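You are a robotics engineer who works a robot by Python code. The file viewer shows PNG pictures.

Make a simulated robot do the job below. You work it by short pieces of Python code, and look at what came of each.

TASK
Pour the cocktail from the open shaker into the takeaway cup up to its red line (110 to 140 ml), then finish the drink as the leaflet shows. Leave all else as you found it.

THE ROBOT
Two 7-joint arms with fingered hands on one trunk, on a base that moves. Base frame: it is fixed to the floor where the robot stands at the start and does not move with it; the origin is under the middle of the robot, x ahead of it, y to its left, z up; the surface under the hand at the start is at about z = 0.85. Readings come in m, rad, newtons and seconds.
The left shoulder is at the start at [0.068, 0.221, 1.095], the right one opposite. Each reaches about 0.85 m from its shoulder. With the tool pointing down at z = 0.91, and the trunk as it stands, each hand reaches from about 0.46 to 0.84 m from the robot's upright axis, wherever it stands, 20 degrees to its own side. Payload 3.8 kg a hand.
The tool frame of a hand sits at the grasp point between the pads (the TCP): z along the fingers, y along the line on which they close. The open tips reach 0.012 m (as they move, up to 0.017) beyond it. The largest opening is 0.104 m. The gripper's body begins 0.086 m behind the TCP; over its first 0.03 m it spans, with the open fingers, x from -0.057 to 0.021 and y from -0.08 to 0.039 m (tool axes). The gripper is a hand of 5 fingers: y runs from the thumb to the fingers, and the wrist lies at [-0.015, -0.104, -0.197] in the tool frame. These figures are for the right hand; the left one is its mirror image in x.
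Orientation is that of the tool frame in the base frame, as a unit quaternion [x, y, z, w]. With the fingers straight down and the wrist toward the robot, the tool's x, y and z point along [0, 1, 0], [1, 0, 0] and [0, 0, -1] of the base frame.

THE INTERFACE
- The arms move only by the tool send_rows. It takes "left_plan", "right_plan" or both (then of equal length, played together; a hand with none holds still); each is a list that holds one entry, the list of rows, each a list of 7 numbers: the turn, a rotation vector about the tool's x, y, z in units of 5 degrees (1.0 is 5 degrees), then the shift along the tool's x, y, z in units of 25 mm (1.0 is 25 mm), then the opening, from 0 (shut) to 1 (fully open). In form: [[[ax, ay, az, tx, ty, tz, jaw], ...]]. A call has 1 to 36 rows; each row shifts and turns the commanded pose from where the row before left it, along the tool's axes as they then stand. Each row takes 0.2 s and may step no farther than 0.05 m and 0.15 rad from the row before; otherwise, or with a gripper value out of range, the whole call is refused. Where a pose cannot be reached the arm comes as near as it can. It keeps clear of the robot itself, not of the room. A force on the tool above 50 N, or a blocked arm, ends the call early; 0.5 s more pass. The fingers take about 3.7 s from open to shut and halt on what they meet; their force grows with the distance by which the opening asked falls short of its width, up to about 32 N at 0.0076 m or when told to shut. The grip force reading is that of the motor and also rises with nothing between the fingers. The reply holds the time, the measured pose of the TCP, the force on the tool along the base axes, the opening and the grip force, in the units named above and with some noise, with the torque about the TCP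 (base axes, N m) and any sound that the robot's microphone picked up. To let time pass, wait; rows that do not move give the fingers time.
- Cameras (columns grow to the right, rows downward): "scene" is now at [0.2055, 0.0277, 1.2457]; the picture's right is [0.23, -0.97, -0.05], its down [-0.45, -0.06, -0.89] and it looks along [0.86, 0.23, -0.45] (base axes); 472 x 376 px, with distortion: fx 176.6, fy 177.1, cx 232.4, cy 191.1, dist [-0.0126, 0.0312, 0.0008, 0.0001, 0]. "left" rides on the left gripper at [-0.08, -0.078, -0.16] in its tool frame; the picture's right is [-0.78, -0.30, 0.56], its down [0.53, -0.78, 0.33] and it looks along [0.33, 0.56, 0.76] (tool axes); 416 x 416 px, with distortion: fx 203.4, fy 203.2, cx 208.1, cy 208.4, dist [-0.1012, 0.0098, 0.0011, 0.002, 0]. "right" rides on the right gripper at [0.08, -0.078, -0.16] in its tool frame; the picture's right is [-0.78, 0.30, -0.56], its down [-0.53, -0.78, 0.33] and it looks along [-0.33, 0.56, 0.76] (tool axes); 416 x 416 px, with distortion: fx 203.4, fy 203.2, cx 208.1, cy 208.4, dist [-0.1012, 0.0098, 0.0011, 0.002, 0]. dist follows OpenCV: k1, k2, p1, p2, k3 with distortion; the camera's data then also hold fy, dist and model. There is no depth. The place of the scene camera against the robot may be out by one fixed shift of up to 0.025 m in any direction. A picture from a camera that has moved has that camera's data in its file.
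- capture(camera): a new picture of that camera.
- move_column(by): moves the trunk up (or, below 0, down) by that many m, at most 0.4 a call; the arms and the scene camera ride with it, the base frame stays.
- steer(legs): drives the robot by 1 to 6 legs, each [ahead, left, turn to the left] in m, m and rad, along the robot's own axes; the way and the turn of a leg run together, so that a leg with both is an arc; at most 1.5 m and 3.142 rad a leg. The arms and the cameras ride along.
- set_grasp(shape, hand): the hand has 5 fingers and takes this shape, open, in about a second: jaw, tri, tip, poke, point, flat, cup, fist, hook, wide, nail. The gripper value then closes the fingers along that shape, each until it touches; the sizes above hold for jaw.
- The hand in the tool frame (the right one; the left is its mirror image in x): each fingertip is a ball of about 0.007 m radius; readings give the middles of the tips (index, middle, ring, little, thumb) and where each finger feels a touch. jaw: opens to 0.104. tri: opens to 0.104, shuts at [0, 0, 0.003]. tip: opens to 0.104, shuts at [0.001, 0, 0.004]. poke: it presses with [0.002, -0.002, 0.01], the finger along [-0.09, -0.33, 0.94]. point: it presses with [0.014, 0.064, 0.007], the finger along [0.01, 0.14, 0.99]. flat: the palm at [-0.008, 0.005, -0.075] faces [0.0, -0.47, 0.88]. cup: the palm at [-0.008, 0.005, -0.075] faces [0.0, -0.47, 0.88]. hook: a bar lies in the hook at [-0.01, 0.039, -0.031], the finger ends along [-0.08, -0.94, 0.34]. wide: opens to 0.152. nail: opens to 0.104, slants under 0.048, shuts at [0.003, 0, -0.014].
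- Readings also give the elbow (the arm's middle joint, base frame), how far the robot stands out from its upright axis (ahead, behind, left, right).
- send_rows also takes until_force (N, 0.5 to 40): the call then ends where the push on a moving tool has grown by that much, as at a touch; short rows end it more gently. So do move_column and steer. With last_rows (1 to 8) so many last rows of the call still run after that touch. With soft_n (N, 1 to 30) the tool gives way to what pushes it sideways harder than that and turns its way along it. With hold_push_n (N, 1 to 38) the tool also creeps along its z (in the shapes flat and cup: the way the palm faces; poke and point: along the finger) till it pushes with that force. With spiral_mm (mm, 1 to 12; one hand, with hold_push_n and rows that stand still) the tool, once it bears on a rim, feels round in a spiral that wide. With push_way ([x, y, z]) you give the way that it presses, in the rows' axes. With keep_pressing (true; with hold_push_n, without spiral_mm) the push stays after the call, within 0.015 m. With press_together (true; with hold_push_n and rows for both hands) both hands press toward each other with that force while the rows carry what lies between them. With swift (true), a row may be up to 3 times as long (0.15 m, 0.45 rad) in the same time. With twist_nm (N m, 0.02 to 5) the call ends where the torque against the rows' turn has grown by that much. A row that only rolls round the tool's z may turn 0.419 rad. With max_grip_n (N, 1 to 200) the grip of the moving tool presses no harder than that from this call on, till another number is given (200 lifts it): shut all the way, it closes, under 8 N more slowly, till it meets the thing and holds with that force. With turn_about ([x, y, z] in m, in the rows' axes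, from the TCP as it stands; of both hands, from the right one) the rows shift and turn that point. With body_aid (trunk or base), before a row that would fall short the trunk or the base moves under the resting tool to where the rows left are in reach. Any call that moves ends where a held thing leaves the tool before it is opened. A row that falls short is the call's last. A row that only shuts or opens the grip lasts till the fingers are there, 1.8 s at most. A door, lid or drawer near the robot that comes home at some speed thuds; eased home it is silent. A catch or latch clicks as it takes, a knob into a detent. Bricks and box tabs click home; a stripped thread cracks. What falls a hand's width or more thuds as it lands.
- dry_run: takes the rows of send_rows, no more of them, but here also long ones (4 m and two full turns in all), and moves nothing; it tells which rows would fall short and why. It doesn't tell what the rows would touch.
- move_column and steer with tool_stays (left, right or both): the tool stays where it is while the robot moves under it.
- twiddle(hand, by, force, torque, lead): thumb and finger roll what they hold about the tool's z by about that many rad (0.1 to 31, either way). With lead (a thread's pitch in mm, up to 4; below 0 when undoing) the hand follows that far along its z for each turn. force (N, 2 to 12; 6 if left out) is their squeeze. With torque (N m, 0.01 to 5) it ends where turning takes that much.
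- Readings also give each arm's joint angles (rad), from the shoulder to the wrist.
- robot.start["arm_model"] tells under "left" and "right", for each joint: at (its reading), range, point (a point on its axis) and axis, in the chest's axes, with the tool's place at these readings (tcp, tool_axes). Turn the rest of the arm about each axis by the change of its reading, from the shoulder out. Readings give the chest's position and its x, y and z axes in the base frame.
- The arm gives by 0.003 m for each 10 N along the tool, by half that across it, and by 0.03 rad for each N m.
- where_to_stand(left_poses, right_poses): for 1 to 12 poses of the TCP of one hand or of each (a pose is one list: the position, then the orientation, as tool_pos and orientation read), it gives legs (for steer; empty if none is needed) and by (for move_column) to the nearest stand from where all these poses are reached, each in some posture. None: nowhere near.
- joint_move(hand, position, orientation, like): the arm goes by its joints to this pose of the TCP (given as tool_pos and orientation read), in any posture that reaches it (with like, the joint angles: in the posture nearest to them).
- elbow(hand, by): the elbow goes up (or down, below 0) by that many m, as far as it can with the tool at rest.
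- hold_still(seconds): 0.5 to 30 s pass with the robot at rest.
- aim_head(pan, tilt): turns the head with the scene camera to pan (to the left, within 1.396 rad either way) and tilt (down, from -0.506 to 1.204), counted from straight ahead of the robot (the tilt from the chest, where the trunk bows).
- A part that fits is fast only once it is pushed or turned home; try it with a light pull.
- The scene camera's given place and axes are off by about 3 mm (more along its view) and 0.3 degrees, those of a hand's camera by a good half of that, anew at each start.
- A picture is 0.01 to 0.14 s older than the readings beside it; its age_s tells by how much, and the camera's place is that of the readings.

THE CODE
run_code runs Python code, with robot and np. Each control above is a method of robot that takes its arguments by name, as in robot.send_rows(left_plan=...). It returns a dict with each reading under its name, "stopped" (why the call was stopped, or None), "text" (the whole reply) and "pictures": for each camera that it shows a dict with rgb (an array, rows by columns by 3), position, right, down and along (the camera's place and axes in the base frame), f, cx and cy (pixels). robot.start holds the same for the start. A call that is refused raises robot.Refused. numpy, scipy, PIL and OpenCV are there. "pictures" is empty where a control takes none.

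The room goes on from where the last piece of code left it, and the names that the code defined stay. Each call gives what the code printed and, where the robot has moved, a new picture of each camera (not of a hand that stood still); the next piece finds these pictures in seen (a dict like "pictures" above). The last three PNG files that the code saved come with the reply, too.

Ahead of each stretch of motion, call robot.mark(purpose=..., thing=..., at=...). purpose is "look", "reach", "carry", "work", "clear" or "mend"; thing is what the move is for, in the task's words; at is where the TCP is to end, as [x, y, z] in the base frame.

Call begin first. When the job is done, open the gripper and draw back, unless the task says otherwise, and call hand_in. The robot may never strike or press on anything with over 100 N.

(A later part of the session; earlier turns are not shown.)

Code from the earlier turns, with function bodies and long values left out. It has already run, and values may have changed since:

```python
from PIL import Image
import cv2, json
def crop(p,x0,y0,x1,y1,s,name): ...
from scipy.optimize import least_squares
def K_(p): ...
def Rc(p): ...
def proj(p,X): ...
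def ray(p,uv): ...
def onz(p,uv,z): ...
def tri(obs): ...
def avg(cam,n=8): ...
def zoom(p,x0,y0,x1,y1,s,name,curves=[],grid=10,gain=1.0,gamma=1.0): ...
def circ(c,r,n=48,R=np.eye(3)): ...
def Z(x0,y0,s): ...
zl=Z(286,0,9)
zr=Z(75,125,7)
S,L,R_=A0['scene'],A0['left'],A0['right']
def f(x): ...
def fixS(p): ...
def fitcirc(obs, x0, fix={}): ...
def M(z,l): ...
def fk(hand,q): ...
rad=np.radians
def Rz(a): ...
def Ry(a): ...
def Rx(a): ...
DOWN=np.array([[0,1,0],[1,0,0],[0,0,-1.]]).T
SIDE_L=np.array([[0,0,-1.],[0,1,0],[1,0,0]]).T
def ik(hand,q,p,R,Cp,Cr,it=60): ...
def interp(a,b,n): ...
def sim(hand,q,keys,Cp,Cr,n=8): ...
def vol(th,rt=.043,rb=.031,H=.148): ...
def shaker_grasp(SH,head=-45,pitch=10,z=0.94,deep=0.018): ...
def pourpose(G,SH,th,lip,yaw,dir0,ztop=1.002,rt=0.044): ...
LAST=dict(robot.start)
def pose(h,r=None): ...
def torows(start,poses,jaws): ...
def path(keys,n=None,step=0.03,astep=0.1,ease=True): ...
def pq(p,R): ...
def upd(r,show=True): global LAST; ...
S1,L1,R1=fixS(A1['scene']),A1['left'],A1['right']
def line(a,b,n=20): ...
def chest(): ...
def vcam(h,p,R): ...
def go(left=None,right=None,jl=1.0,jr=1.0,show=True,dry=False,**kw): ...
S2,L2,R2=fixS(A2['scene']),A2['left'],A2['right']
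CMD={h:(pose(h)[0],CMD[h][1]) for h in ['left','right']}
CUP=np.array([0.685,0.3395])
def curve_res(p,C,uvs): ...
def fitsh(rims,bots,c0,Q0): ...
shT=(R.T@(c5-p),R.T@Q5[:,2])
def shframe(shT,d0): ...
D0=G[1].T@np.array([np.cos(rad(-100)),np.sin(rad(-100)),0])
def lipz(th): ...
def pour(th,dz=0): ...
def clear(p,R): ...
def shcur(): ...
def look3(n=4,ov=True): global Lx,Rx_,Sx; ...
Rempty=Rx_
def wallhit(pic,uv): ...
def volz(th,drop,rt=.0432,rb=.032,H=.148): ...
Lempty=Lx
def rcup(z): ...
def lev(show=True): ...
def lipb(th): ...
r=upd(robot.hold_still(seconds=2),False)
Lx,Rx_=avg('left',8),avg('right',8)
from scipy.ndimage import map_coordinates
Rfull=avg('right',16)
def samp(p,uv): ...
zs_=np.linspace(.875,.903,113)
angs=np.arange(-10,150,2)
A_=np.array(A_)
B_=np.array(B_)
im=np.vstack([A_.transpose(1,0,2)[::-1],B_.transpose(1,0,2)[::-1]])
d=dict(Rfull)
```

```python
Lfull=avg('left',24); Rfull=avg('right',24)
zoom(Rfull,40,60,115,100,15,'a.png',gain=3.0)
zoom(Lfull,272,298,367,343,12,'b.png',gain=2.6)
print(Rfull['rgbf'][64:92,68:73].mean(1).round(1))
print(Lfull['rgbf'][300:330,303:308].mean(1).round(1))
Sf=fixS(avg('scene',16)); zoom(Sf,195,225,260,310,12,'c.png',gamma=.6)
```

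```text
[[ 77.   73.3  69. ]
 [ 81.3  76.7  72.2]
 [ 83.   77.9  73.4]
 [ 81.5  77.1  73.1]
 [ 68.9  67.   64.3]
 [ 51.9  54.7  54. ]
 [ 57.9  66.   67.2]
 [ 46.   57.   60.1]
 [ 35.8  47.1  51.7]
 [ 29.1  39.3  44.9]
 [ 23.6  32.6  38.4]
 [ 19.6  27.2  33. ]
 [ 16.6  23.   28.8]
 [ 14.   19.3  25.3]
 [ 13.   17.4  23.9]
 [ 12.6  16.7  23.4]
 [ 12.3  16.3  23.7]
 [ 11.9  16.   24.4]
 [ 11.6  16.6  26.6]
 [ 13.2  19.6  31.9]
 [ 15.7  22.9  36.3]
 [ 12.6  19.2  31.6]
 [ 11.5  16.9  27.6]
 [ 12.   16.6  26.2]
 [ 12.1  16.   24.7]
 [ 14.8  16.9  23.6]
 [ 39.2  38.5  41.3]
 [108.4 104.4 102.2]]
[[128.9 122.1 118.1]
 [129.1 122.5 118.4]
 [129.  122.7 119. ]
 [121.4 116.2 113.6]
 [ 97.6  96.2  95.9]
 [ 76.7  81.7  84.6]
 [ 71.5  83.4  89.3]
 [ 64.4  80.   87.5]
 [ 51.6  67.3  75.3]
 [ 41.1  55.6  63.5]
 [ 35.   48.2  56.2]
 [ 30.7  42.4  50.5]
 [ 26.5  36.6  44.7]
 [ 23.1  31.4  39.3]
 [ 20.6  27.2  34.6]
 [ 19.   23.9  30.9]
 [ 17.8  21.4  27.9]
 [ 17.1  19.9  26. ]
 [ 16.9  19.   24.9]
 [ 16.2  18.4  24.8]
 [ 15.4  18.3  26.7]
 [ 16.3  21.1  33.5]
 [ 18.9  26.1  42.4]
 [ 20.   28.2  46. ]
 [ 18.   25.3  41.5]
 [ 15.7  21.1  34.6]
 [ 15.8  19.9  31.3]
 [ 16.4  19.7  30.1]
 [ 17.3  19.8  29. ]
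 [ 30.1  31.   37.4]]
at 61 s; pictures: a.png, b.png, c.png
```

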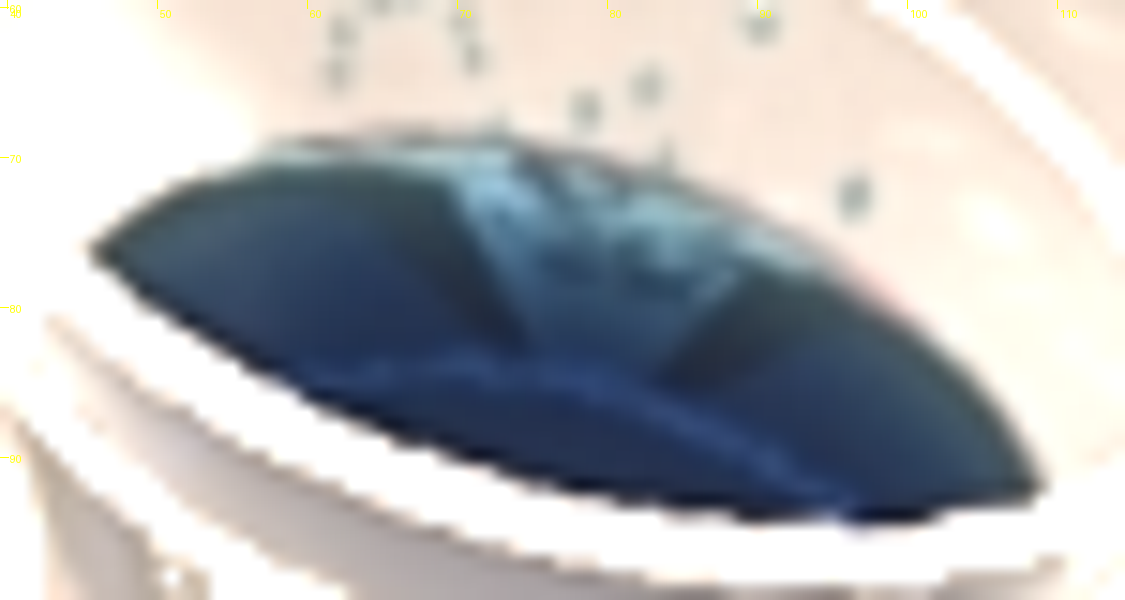

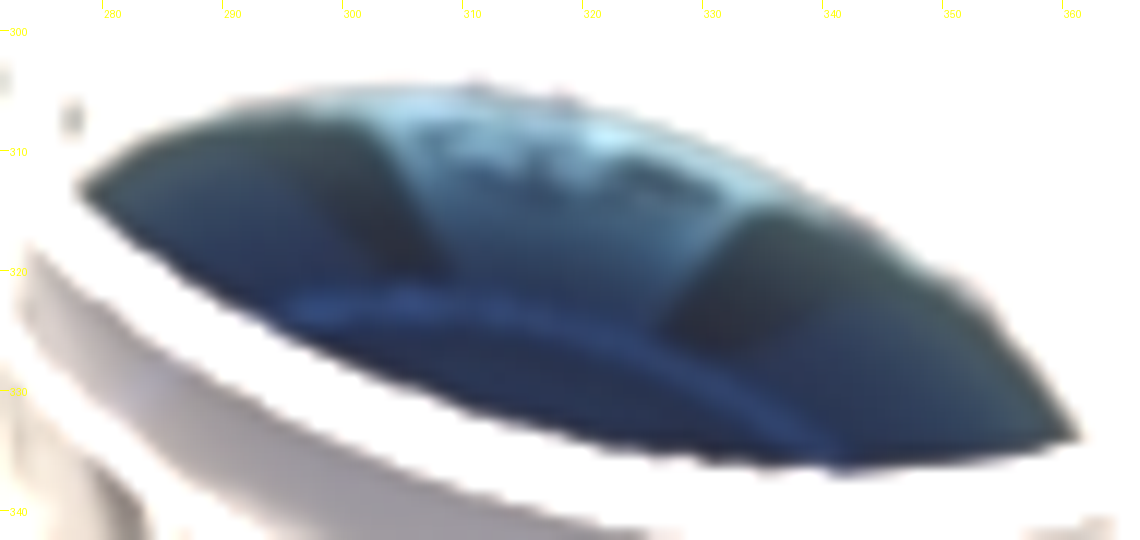

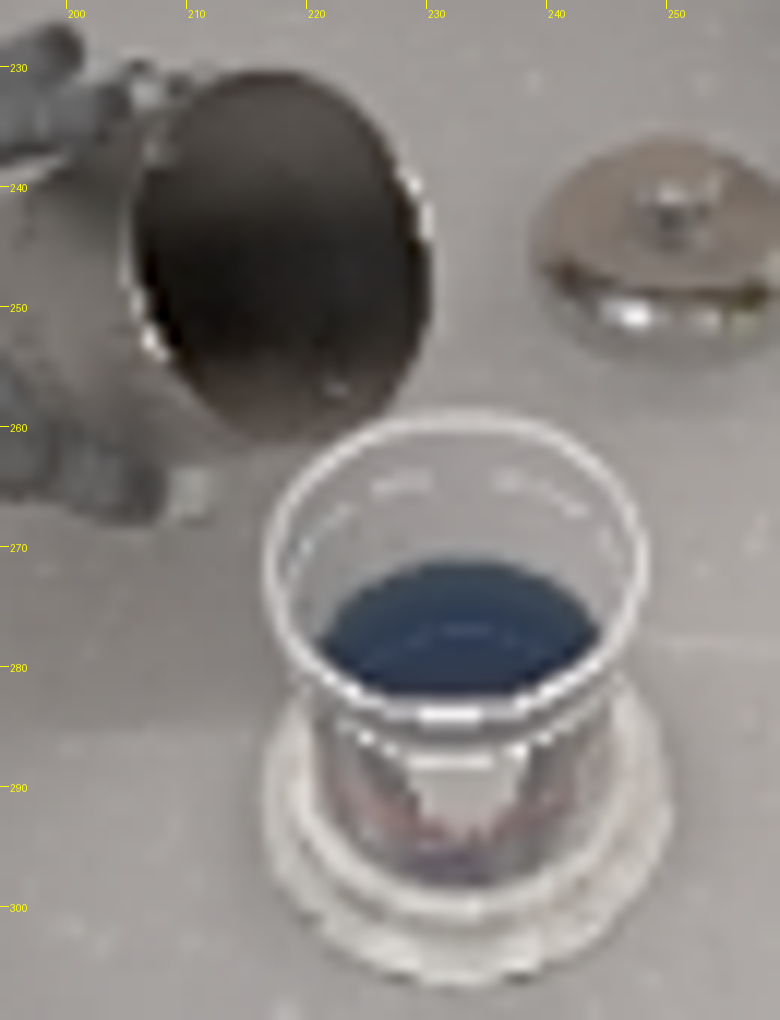

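```python
from scipy.ndimage import gaussian_filter1d
def ridge(p,C,kind='white',w=3.5,thr=6):
    q=proj(p,C); t=np.roll(q,-1,0)-np.roll(q,1,0); t/=np.linalg.norm(t,axis=1)[:,None]; n=np.c_[t[:,1],-t[:,0]]
    s=np.arange(-w,w+.01,.1); out=[]; H,W=p['rgb'].shape[:2]
    for a,b in zip(q,n):
        if not(4<a[0]<W-5 and 4<a[1]<H-5): continue
        v=samp(p,a+s[:,None]*b); y=v.mean(1) if kind=='white' else v[:,0]-v[:,1]
        y=gaussian_filter1d(y,6,mode='nearest'); i=y.argmax()
        if 8<i<len(s)-9 and y[i]-max(y[:i].min(),y[i:].min())>thr: out.append(a+s[i]*b)
    return out
from scipy.ndimage import spline_filter
def samp(p,uv):
    if '_sp' not in p or p.get('_id')!=id(p['rgbf']): p['_sp']=[spline_filter(p['rgbf'][...,k]) for k in range(3)]; p['_id']=id(p['rgbf'])
    return np.stack([map_coordinates(p['_sp'][k],[uv[:,1],uv[:,0]],order=3,prefilter=False) for k in range(3)],1)
def shifted(p,d): q=dict(p); q['position']=p['position']+d; return q
pics={'R2':R2,'Lempty':Lempty,'Lfull':Lfull,'R1':R1,'L1':L1,'L0':L,'R0':R_,'Sf':Sf}
for p in pics.values(): samp(p,np.zeros((1,2)))
geo=np.array([.9316,.046,.9153,.0437,.8888,.0403,.8574,.0338]); offs=np.zeros((len(pics),3)); offs[1]=[.001,0,.002]
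names=['rim','rib','red','foot']
def rres(p,z,r,uv):
    if len(uv)==0: return np.zeros(0)
    uv=np.array(uv); X=onz(p,uv,z); a=np.arctan2(X[:,1]-CUP[1],X[:,0]-CUP[0])
    f=lambda a: proj(p,np.c_[CUP[0]+r*np.cos(a),CUP[1]+r*np.sin(a),z+0*a])
    q=f(a); t=f(a+.01)-q; t/=np.linalg.norm(t,axis=1)[:,None]; e=uv-q; return e[:,0]*t[:,1]-e[:,1]*t[:,0]
for it in range(3):
    obs={}
    for i,(k,p) in enumerate(pics.items()):
        for j,nm in enumerate(names):
            if nm=='foot' and k in('Lfull','Sf','L0','R0'): continue
            obs[i,j]=ridge(shifted(p,offs[i]),circ([*CUP,geo[2*j]],geo[2*j+1],72),'red' if nm=='red' else 'white',w=4.5 if k[:2] in('Le','Lf') else 3,thr=5)
    P_=list(pics.values())
    def f(x):
        o=x[8:].reshape(-1,3)
        return np.concatenate([rres(shifted(P_[i],o[i]),x[2*j],x[2*j+1],u) for (i,j),u in obs.items()]+[o.ravel()/.002]*3)
    r=least_squares(f,np.r_[geo,offs.ravel()],loss='soft_l1',f_scale=.3,x_scale=1e-3); geo=r.x[:8]; offs=r.x[8:].reshape(-1,3)
print(geo.round(4),(offs*1000).round(1),np.median(np.abs(r.fun)))
ims=[]
for p,o,a0 in [(Lempty,offs[1],-25),(Lfull,offs[2],-35),(Rempty,offs[0],65),(Rfull,offs[0],65)]:
    p=shifted(p,o); dz=np.linspace(.008,-.008,161); B=[]
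    for a in np.arange(a0-75,a0+75,1):
        rr=geo[5]+dz*.131; B.append(samp(p,proj(p,np.c_[CUP[0]+rr*np.cos(rad(a)),CUP[1]+rr*np.sin(rad(a)),geo[4]+dz])))
    B=np.array(B).transpose(1,0,2); B=B*150/B[:20].mean(); B=cv2.resize(B,(1050,241)); 
    for k in [-3,0,3]: B[120-15*k,::8]=[255,255,0]
    ims.append(B)
Image.fromarray(np.clip(np.vstack(ims),0,255).astype(np.uint8)).save('a.png')
# refracted foot ring
def refr(p,uv,Lz,n):
    d=ray(p,uv); X=onz(p,uv,Lz); h=d[:,:2]/n; vz=np.sqrt(1-(h**2).sum(1)); Y=X[:,:2]+h*((Lz-geo[6])/vz)[:,None]
    return np.linalg.norm(Y-CUP,axis=1)-geo[7]
for p,o,xs,y0,y1 in [(Lfull,offs[2],range(300,322,2),319,328),(Rfull,offs[0],range(64,73),81,87)]:
    uv=[]
    for x in xs:
        ys=np.arange(y0,y1,.05); v=samp(p,np.c_[x+0*ys,ys]); uv.append((x,ys[gaussian_filter1d(v[:,2]-v[:,0],10).argmax()]))
    for n in [1.33,1.36]:
        Ls=np.arange(.88,.9,.0001); e=[abs(refr(shifted(p,o),np.array(uv),l,n).mean()) for l in Ls]; print(n,((Ls[np.argmin(e)]-geo[4])*1000).round(1))
```

```text
[0.9309 0.0457 0.914  0.0434 0.8877 0.0398 0.8574 0.0338] [[ 0.9  1.  -1.9]
 [ 0.1  1.3  2. ]
 [ 0.   0.1  1.6]
 [-0.1  0.8 -0.4]
 [-0.6  0.4 -0.1]
 [-2.4 -0.2 -0.3]
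 [-0.8  1.2 -0. ]
 [-0.1  2.4  0.2]] 0.10355640094531997
1.33 3.3
1.36 1.8
1.33 2.6
1.36 1.0
at 61 s; pictures: a.png
```

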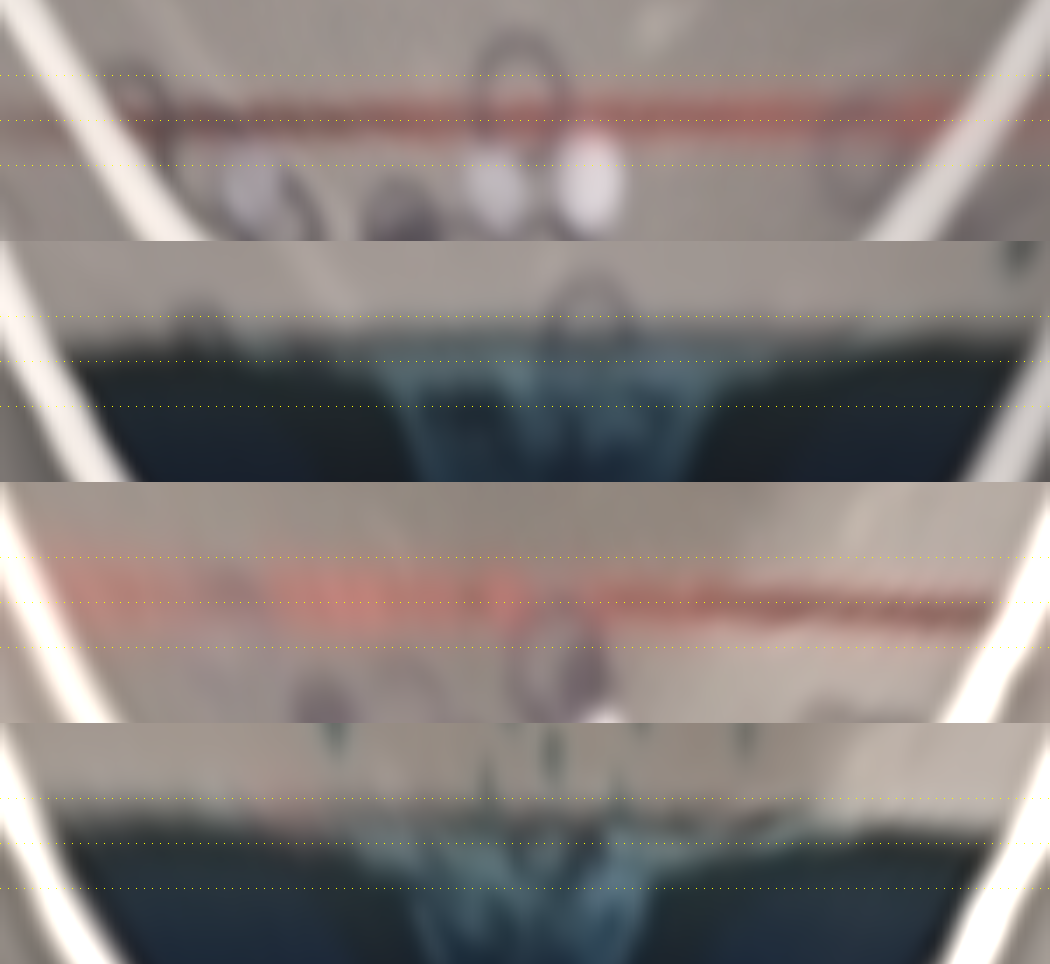

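```python
SH0=np.array([0.806,0.544])
def shplace(dz):
    F=shframe(shT,D0); R=Rz(-100)@F.T
    return np.r_[SH0,1.001+dz]-R@shT[0],R
robot.mark(purpose='carry',thing='shaker',at=list(map(float,shplace(0)[0])))
pl=path([CMD['left'],pour(42,.007),pour(22,.006),shplace(.018)],n=18)
if go(pl,jl=0.0,dry=True): go(pl,jl=0.0)
L6=avg('left',6); zoom(L6,110,140,320,340,5,'b.png',shcur()[:2],gamma=.7)
```

```text
every row is in reach
left fingertips at the last pose, as now bent (base frame): [[0.852, 0.569, 0.965], [0.844, 0.565, 0.948], [0.84, 0.571, 0.933], [0.831, 0.583, 0.921], [0.78, 0.5, 0.96]]
left t 65.3 pos [0.8145 0.5372 0.9617] err mm [1.4 0.  2.3] rot err deg [0.2 0.1 0. ]
  left_force: [0.7, 0.2, -1.9]
  left_wrist_torque: [-0.04, -0.04, 0.01]
  left_width: 0.0833
  left_finger_force: 25.2
  left_fingertips: [[-0.0051, 0.0507, 0.0049], [0.0111, 0.0414, 0.0043], [0.0278, 0.0414, -0.0001], [0.0422, 0.0443, -0.0148], [0.0005, -0.0502, 0.0027]]
  left_touch: [[-0.0076, 0.0378, -0.0178], [0.0117, 0.0362, 0.0034], [0.0281, 0.0371, -0.0006], -, [0.0, -0.046, -0.0069]]
  left_joint angles: [0.356, 0.304, 0.169, 1.515, 1.007, -0.473, 0.745]
  left_elbow: [0.2781, 0.5367, 0.9225]
  left joints allow a turn about the tool's z of: [0.175, -2.443]
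STOP: None ["left joints allow a turn about the tool's z of: [0.175, -2.443]"]
at 65 s; pictures: scene, left, b.png
```

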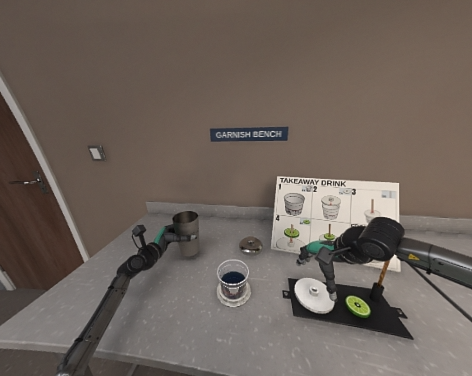

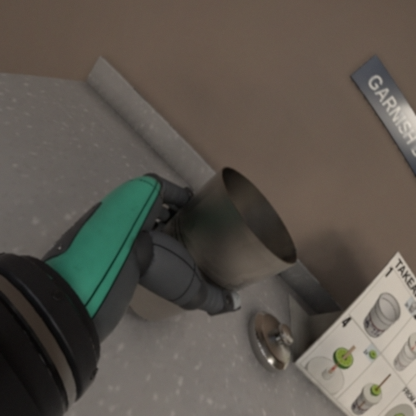

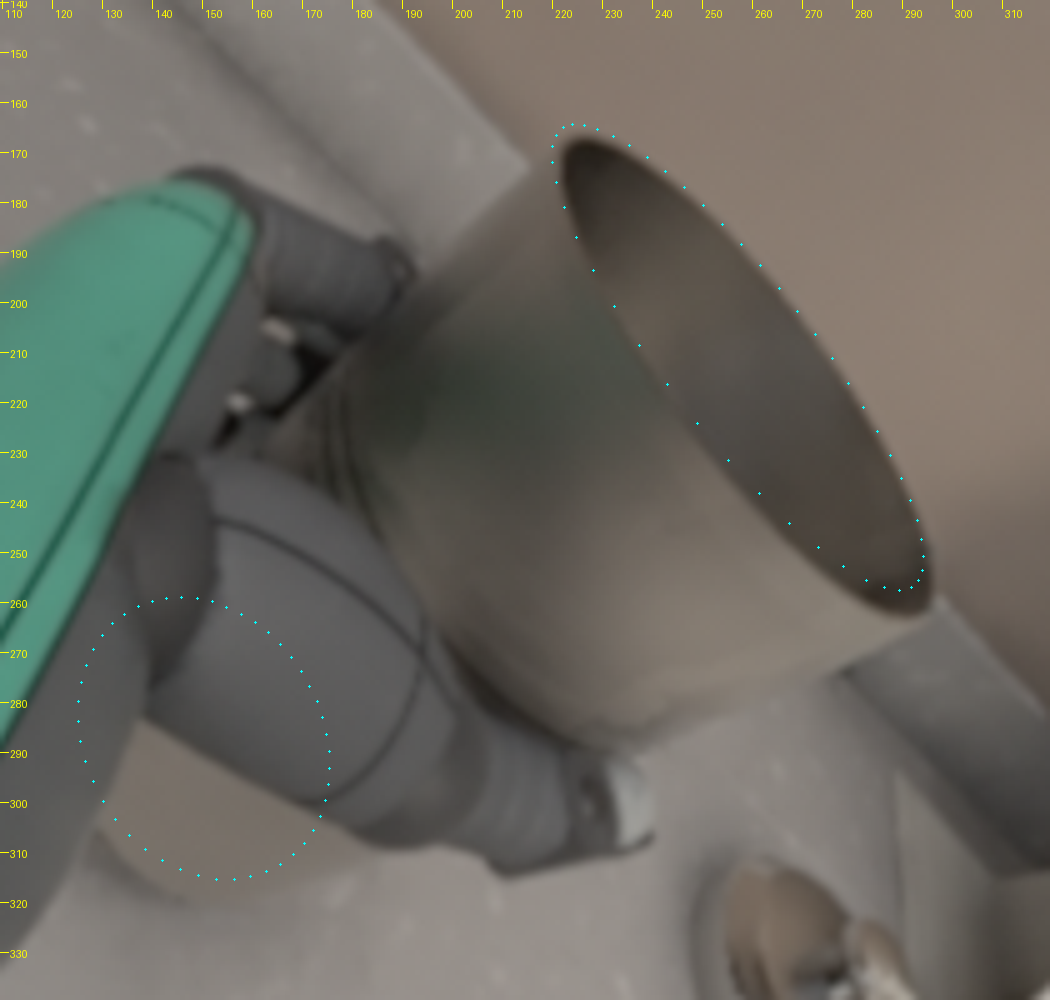

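```python
r=go(path([CMD['left'],shplace(-.008)],n=7,ease=False),jl=0.0,until_force=3)
```

```text
left t 67.5 pos [0.8121 0.5381 0.9367] err mm [-1.   0.9  3.3] rot err deg [0.3 0.1 0.1]
  left_force: [0.2, 0.0, -1.0]
  left_wrist_torque: [-0.03, -0.03, -0.01]
  left_width: 0.0832
  left_finger_force: 24.9
  left_fingertips: [[-0.0069, 0.0514, 0.0051], [0.0111, 0.0414, 0.0043], [0.0278, 0.0414, -0.0001], [0.0422, 0.0443, -0.0148], [-0.001, -0.0503, 0.0027]]
  left_touch: [[-0.0071, 0.0384, -0.018], [0.0111, 0.0357, 0.0029], [0.0265, 0.0351, 0.0007], -, [-0.0013, -0.0455, -0.0076]]
  left_joint angles: [0.342, 0.319, 0.143, 1.461, 1.114, -0.415, 0.648]
  left_elbow: [0.2762, 0.5383, 0.9207]
  left joints allow a turn about the tool's z of: [0.0, -2.269]
STOP: stopped in row 7 (left hand): the force on the tool changed by as much as was asked; the commanded pose now lies on the row's line, as far along as the tool got ["left joints allow a turn about the tool's z of: [0.0, -2.269]", "stopped in row 7 (left hand): the force on the tool changed by as much as was asked; the commanded pose now lies on the row's line, as far along as the tool got"]
at 67 s; pictures: scene, left
```

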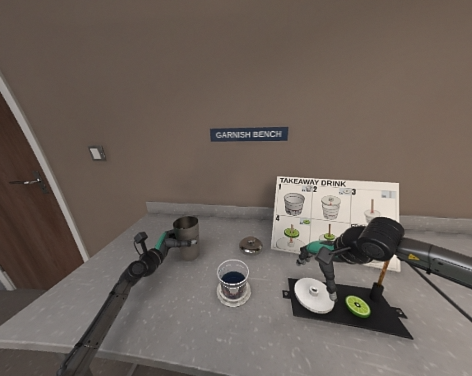

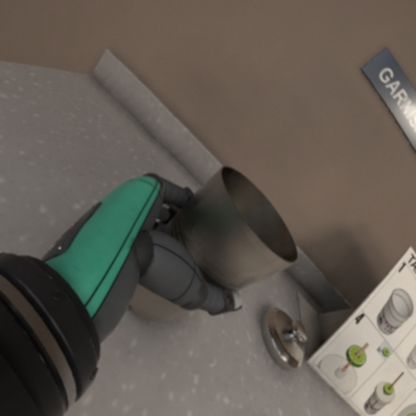

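```python
LW=(np.array([0.665,0.535,0.96]),Rz(-55)@Ry(8)@SIDE_L)
robot.mark(purpose='clear',thing='shaker',at=list(map(float,LW[0])))
go([CMD['left']],jl=1.0,show=False); print(LAST['left_width'],LAST['left_force'])
p,R=CMD['left']
pl=path([(p,R),(p-0.07*R[:,2],R),(np.array([0.71,0.58,0.955]),Rz(-50)@Ry(8)@SIDE_L),LW],n=14)
if LAST['left_width']>0.1 and go(pl,dry=True): go(pl)
```

```text
STOP: None ["left joints allow a turn about the tool's z of: [0.0, -2.269]"]
0.0998 [-0.7, -0.7, -0.5]
at 69 s; pictures: scene, left
```

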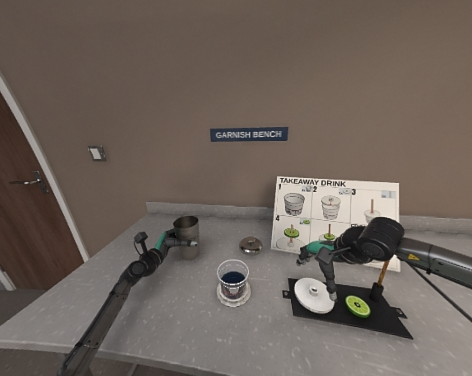

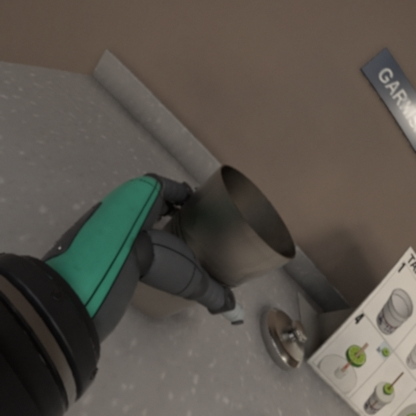

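```python
print(LAST['left_fingertips'],'left_touch' in LAST['text'])
if go(pl,dry=True): go(pl)
A3={c:avg(c,8) for c in ['scene','left','right']}
S3,L3,R3=fixS(A3['scene']),A3['left'],A3['right']
zoom(R3,125,205,235,315,10,'a.png')
zoom(R3,185,300,335,390,8,'b.png')
zoom(L3,236,236,416,416,6,'c.png',[circ([*CUP,.9309],.0457)])
```

```text
[[-0.0064, 0.0581, 0.0029], [0.0106, 0.0592, 0.0033], [0.0281, 0.0591, 0.0009], [0.0421, 0.056, -0.0186], [-0.0004, -0.0593, 0.0011]] True
every row is in reach
left fingertips at the last pose, as now bent (base frame): [[0.716, 0.566, 0.966], [0.716, 0.567, 0.949], [0.713, 0.572, 0.933], [0.698, 0.588, 0.922], [0.618, 0.5, 0.961]]
left t 72.4 pos [0.6667 0.5361 0.9606] err mm [1.7 1.1 0.6] rot err deg [-0.1 -0.  -0.1]
  left_force: [0.5, -0.1, 0.4]
  left_wrist_torque: [0.01, 0.0, 0.04]
  left_width: 0.1041
  left_finger_force: 0.1
  left_fingertips: [[-0.0064, 0.0581, 0.0029], [0.0106, 0.0592, 0.0033], [0.0281, 0.0591, 0.0009], [0.0421, 0.056, -0.0186], [-0.0001, -0.0586, 0.0019]]
  left_joint angles: [-0.133, 0.412, 0.363, 1.934, 1.44, -0.595, 0.56]
  left_elbow: [0.1495, 0.5713, 0.9205]
  left joints allow a turn about the tool's z of: [2.967, -2.793]
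STOP: None ["left joints allow a turn about the tool's z of: [2.967, -2.793]"]
at 72 s; pictures: scene, left, a.png, b.png, c.png
```

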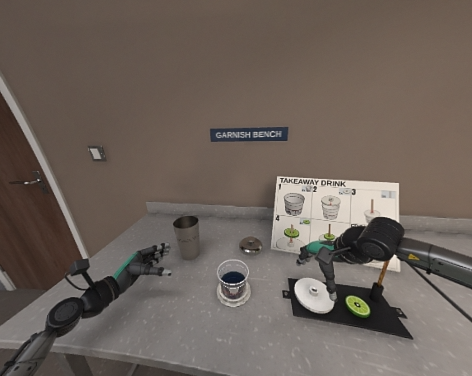

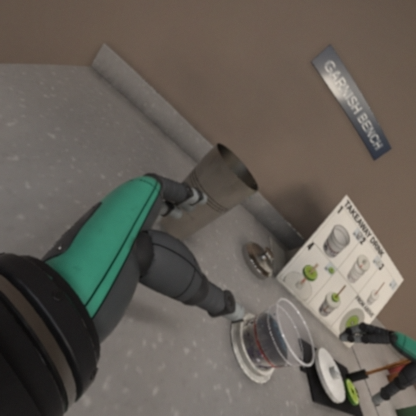

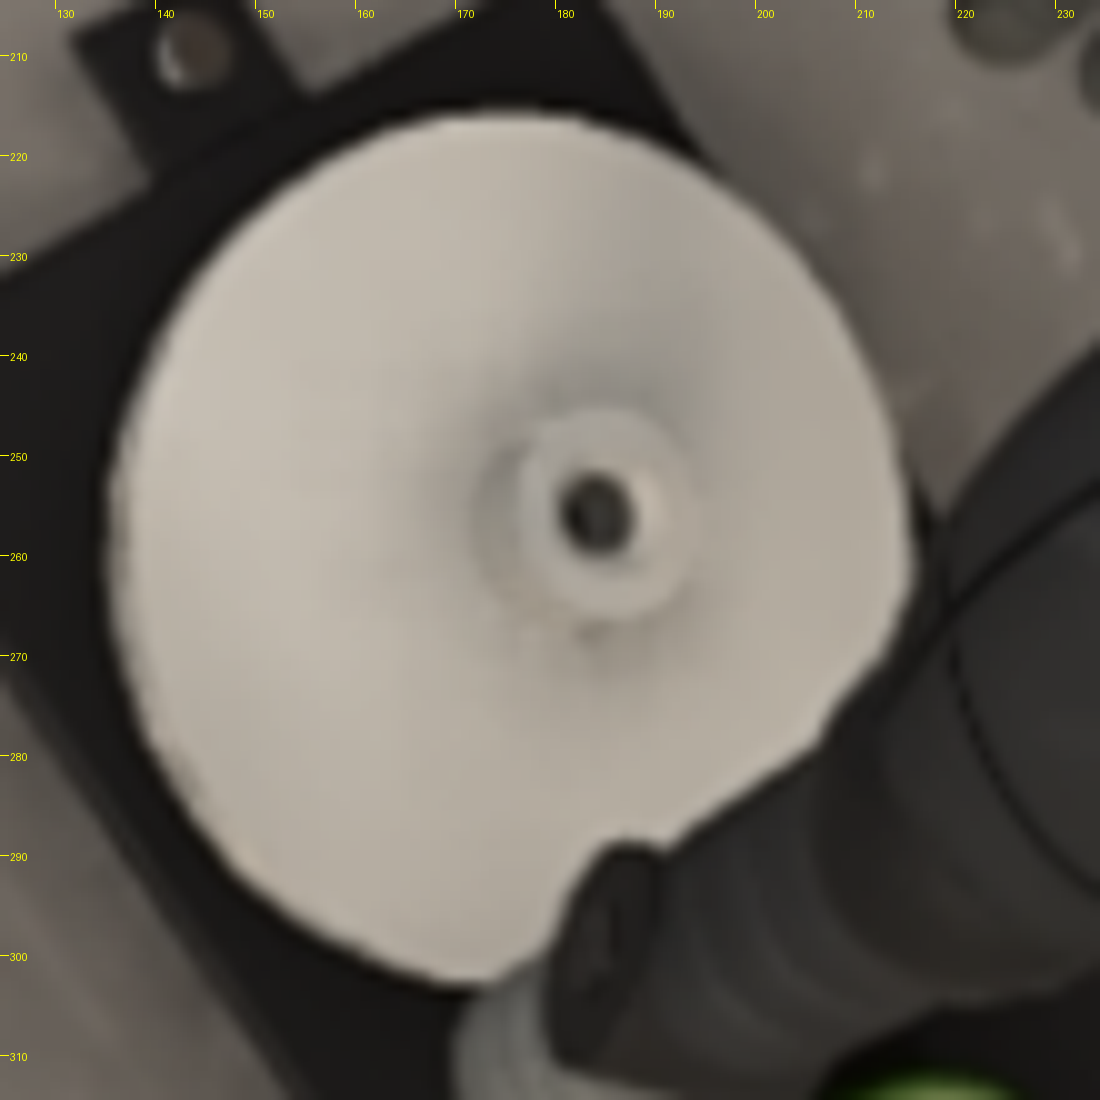

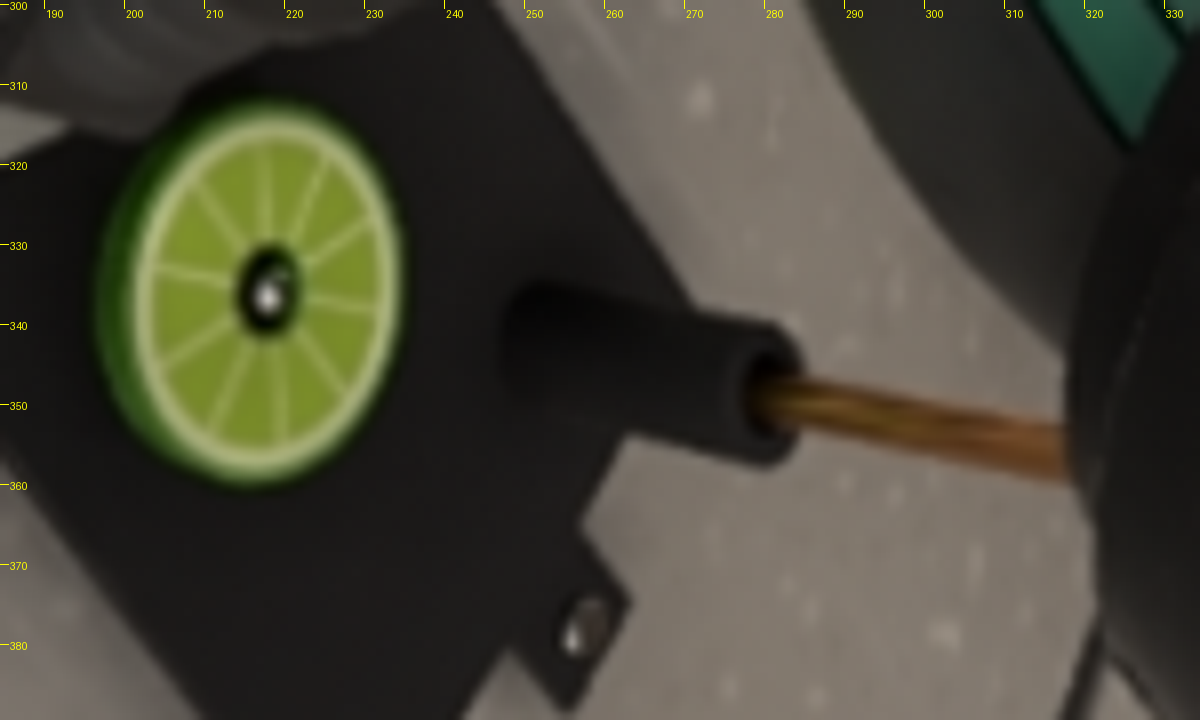

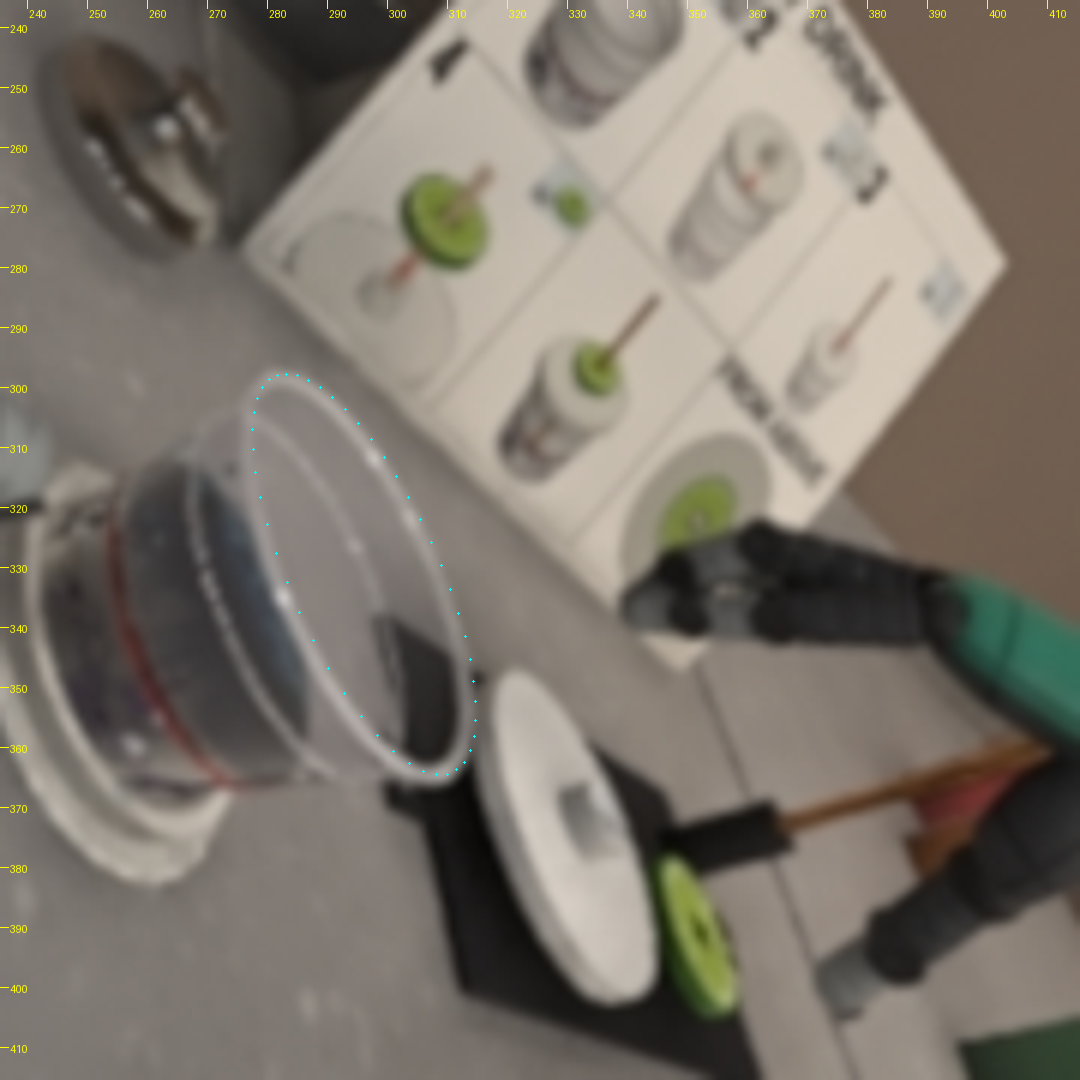

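```python
za=Z(125,205,10); zb=Z(185,300,8); zc=Z(236,236,6)
o_lid=[(R3,M(za,[(130,540),(165,360),(260,210),(400,122),(520,108),(680,150),(810,275),(890,430),(915,560),(160,730),(260,890),(440,985)])),
(L,M(zl,[(168,510),(220,405),(350,312),(540,262),(660,285),(710,375),(660,470),(500,573),(330,610),(210,582)])),
 (R_,M(zr,[(158,250),(200,145),(310,102),(440,137),(520,215),(541,290),(500,390),(390,436),(270,398),(195,330)])),
 (L3,M(zc,[(515,670),(560,700),(620,800),(655,910),(650,980),(620,1003),(540,890),(497,750)]))]
print(fitcirc(o_lid,[.707,.108,.88,.052])); print(fitcirc(o_lid[:1],[.707,.108,.88,.052],fix={2:.8815}))
ob=[(R3,M(za,[(520,510),(545,430),(605,405),(670,435),(698,510),(675,585),(605,620),(545,585)]))]
for z in [.892,.894,.896]: print(fitcirc(ob,[.707,.108,z,.012],fix={2:z}))
print('hole',fitcirc([(R3,M(za,[(558,513),(597,472),(636,515),(597,557)]))],[.707,.108,.892,.005],fix={2:.892}))
o_li=[(R3,M(zb,[(130,300),(165,180),(270,106),(360,150),(404,270),(365,405),(255,480),(165,425)]))]
print('lime',fitcirc(o_li,[.6986,.003,.878,.026],fix={2:.878}))
print('limehole',fitcirc([(R3,M(zb,[(236,292),(270,243),(302,290),(266,338)]))],[.6986,.003,.878,.006],fix={2:.878}))
print('holder',fitcirc([(R3,M(zb,[(770,322),(804,375),(765,467),(725,390)]))],[.75,-.06,.907,.01],fix={2:.907}))
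zs1=Z(160,200,5)
print('straw top',tri([(S1,zs1(1160,254)),(R_,zr(1192,262))])); print('straw low',tri([(S1,zs1(1097,430)),(R_,zr(922,455)),(R3,zb(770,393)),(L3,zc(783,825))]))
zoom(S3,280,240,420,345,8,'a.png')
```

```text
(array([0.707 , 0.1069, 0.8786, 0.0526]), np.float64(0.65))
(array([0.7049, 0.1068, 0.8815, 0.0521]), np.float64(0.46))
(array([0.7062, 0.107 , 0.892 , 0.012 ]), np.float64(0.23))
(array([0.7051, 0.1073, 0.894 , 0.0119]), np.float64(0.23))
(array([0.704 , 0.1076, 0.896 , 0.0118]), np.float64(0.23))
hole (array([0.7044, 0.1074, 0.892 , 0.0049]), np.float64(0.07))
lime (array([0.6971, 0.0015, 0.878 , 0.0257]), np.float64(0.19))
limehole (array([0.6963, 0.0018, 0.878 , 0.0065]), np.float64(0.15))
holder (array([ 0.7459, -0.0609,  0.907 ,  0.0105]), np.float64(0.14))
straw top (array([ 0.74130086, -0.05652794,  1.03079346]), [array([0. , 0.1]), array([ 0.1, -0.1])])
straw low (array([ 0.74862927, -0.06117131,  0.9047357 ]), [array([-0.4,  0.5]), array([1. , 0.3]), array([-0.8, -1.6]), array([0.6, 0.1])])
at 72 s; pictures: a.png
```

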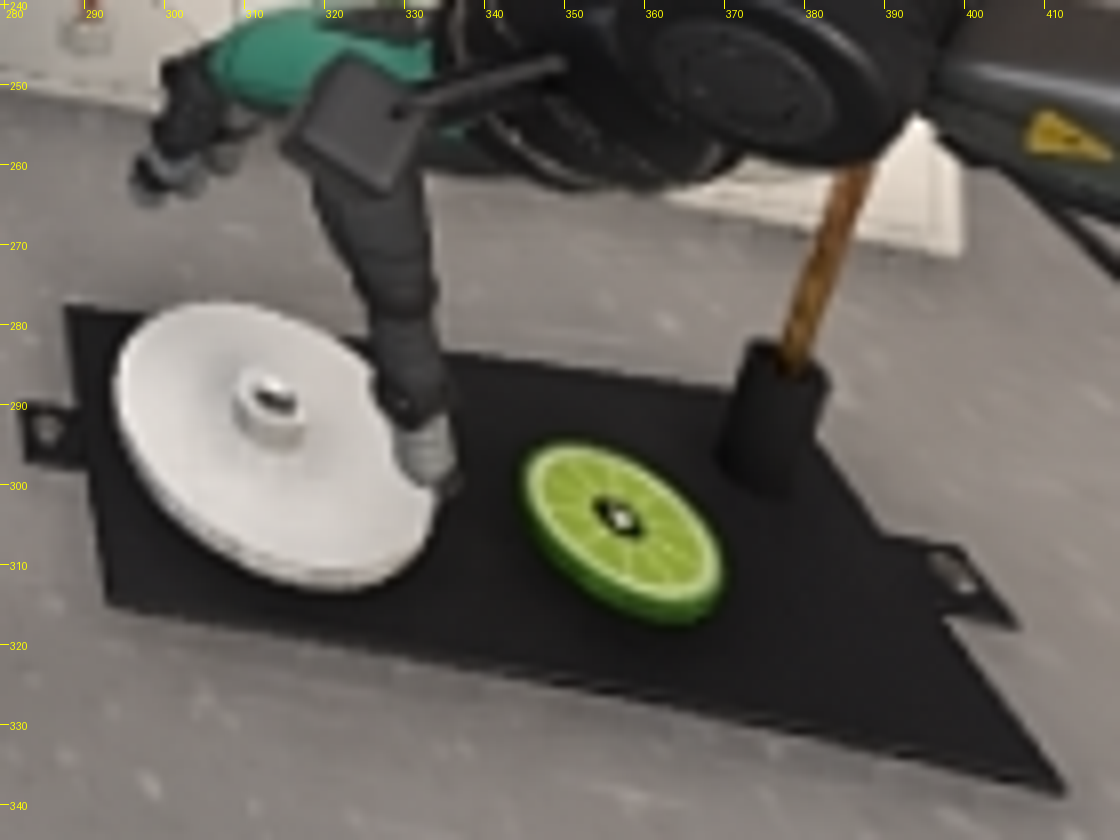

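```python
LID=np.array([0.7055,0.1075])
RL=Rz(30)@DOWN
tgt=np.r_[LID,0.893]+RL@np.array([0.002,0,0])
robot.mark(purpose='reach',thing='lid',at=list(map(float,tgt)))
r=upd(robot.set_grasp(shape='tri',hand='right'),False); print(r['right_fingertips'],r['right_tool_pos'])
CMD['right']=pose('right')
pl=path([CMD['right'],(tgt+[0,0,.012],RL)],n=10)
go(right=pl,jr=list(np.linspace(.94,.42,10)))
```

```text
[[0.0081, 0.0584, 0.0031], [-0.009, 0.0585, 0.0043], [-0.0254, -0.0072, -0.0513], [-0.0368, -0.009, -0.0549], [0.0003, -0.0584, 0.0022]] [0.7009, 0.1109, 0.9391]
right t 75.8 pos [0.705  0.1106 0.9054] err mm [0.5 1.4 0.4] rot err deg [-0.2 -0.1 -0. ]
  right_force: [0.9, 0.2, 0.9]
  right_wrist_torque: [0.01, 0.03, 0.0]
  right_width: 0.0416
  right_finger_force: 0.0
  right_fingertips: [[0.0088, 0.0282, 0.0045], [-0.008, 0.0254, 0.0035], [-0.0257, -0.0069, -0.056], [-0.0376, -0.0079, -0.0625], [0.0013, -0.0246, 0.0025]]
  right_joint angles: [1.435, 0.833, -1.497, 1.74, -2.046, 0.906, -2.642]
  right_elbow: [0.398, -0.1978, 1.1306]
  right joints allow a turn about the tool's z of: [2.793, -0.175]
STOP: None ["right joints allow a turn about the tool's z of: [2.793, -0.175]"]
at 76 s; pictures: scene, right
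```

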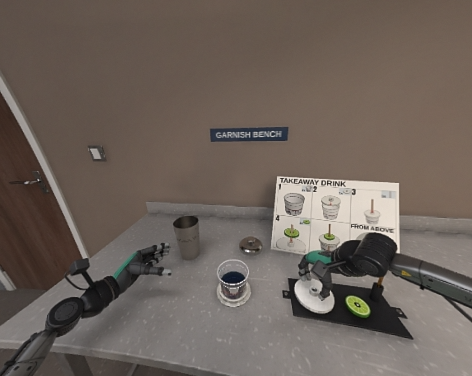

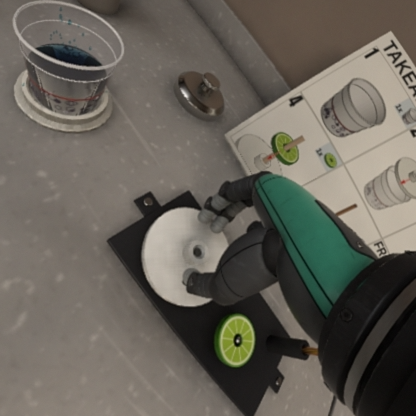

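```python
R4=avg('right',6); L4=avg('left',6)
def tips(h='right'):
    p,R=pose(h); return p+np.array(LAST[h+'_fingertips'])@R.T
def ball(pic,c,r=.007):
    v=c-pic['position']; v/=np.linalg.norm(v); a=np.cross(v,[0,0,1]); a/=np.linalg.norm(a); return circ(c,r,20,np.array([a,np.cross(v,a),v]).T)
cur=[circ([*LID,.8805],.052),circ([*LID,.8935],.012,24)]
zoom(R4,135,190,255,315,9,'a.png',cur+[(ball(R4,t),(255,0,0)) for t in tips()[[0,1,4]]])
zoom(L4,305,330,385,410,12,'b.png',cur+[(ball(L4,t),(255,0,0)) for t in tips()[[0,1,4]]])
```

```text
at 76 s; pictures: a.png, b.png
```

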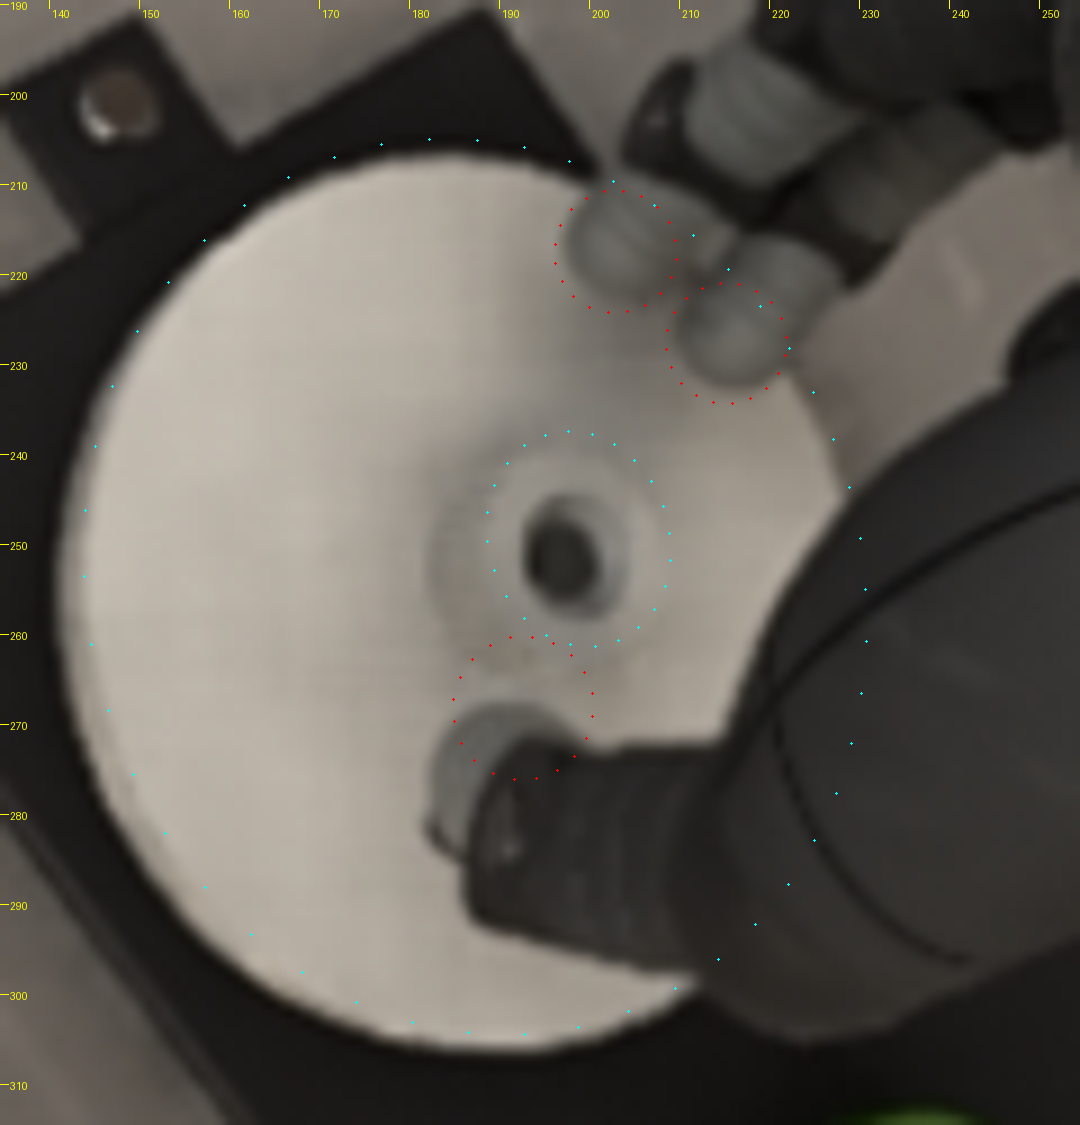

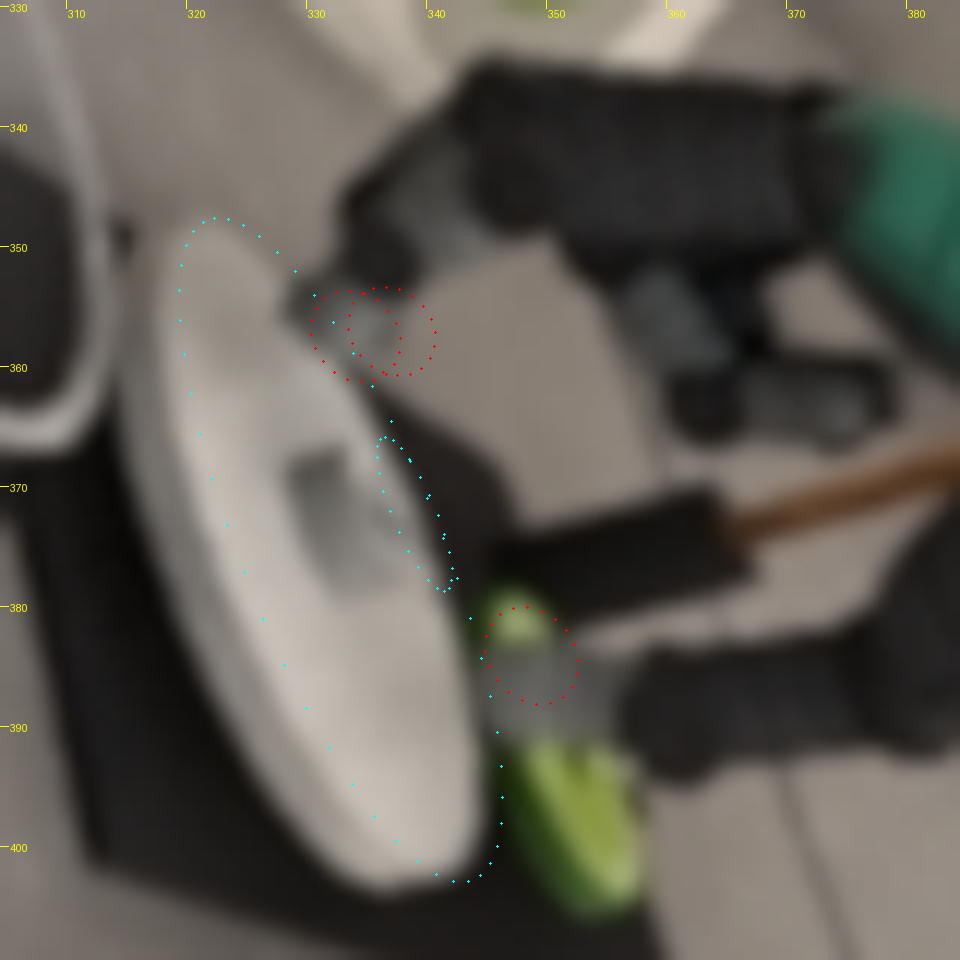

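```python
p,R=pose('right'); CMD['right']=(p,RL)
t=p+RL@np.array([-.0038,-.002,0]); t[2]=0.8925
go(right=path([CMD['right'],(t,RL)],n=3),jr=.42,until_force=3)
go(right=[CMD['right']],jr=0.0,max_grip_n=20)
R5=avg('right',4); L5=avg('left',4)
zoom(R5,135,190,255,315,9,'a.png',cur+[(ball(R5,t),(255,0,0)) for t in tips()[[0,1,4]]])
zoom(L5,305,330,385,410,12,'b.png',cur)
```

```text
right t 76.8 pos [0.7041 0.1063 0.8929] err mm [-1.1 -0.   0.4] rot err deg [-0.2 -0.1 -0. ]
  right_force: [-0.5, -0.3, 0.2]
  right_wrist_torque: [-0.02, 0.01, 0.0]
  right_width: 0.0431
  right_finger_force: 0.0
  right_fingertips: [[0.0085, 0.029, 0.0041], [-0.009, 0.029, 0.0039], [-0.0257, -0.0069, -0.056], [-0.0363, -0.0083, -0.0619], [-0.0002, -0.0286, 0.0027]]
  right_joint angles: [1.414, 0.836, -1.504, 1.73, -2.059, 0.88, -2.648]
  right_elbow: [0.394, -0.1953, 1.1266]
  right joints allow a turn about the tool's z of: [2.793, -0.175]
STOP: None ["right joints allow a turn about the tool's z of: [2.793, -0.175]"]
right t 78.9 pos [0.704  0.1062 0.893 ] err mm [-1.2 -0.1  0.5] rot err deg [-0.2 -0.1 -0. ]
  right_force: [0.2, -0.9, 0.0]
  right_mean force: [0.09, -0.02, 0.21]
  right_wrist_torque: [-0.02, -0.02, 0.01]
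  right_width: 0.0167
  right_finger_force: 13.6
  right_fingertips: [[0.0085, 0.015, 0.0035], [-0.0082, 0.0135, 0.0041], [-0.0252, -0.0067, -0.0603], [-0.0357, -0.0073, -0.0665], [0.0001, -0.0157, 0.0019]]
  right_touch: [[0.0079, 0.0115, 0.0024], [-0.0051, 0.0094, 0.0043], -, -, [-0.0004, -0.0107, 0.004]]
  right_joint angles: [1.414, 0.836, -1.504, 1.73, -2.059, 0.88, -2.648]
  right_elbow: [0.394, -0.1953, 1.1266]
  right joints allow a turn about the tool's z of: [2.793, -0.175]
STOP: None ["right joints allow a turn about the tool's z of: [2.793, -0.175]"]
at 79 s; pictures: scene, right, a.png, b.png
```

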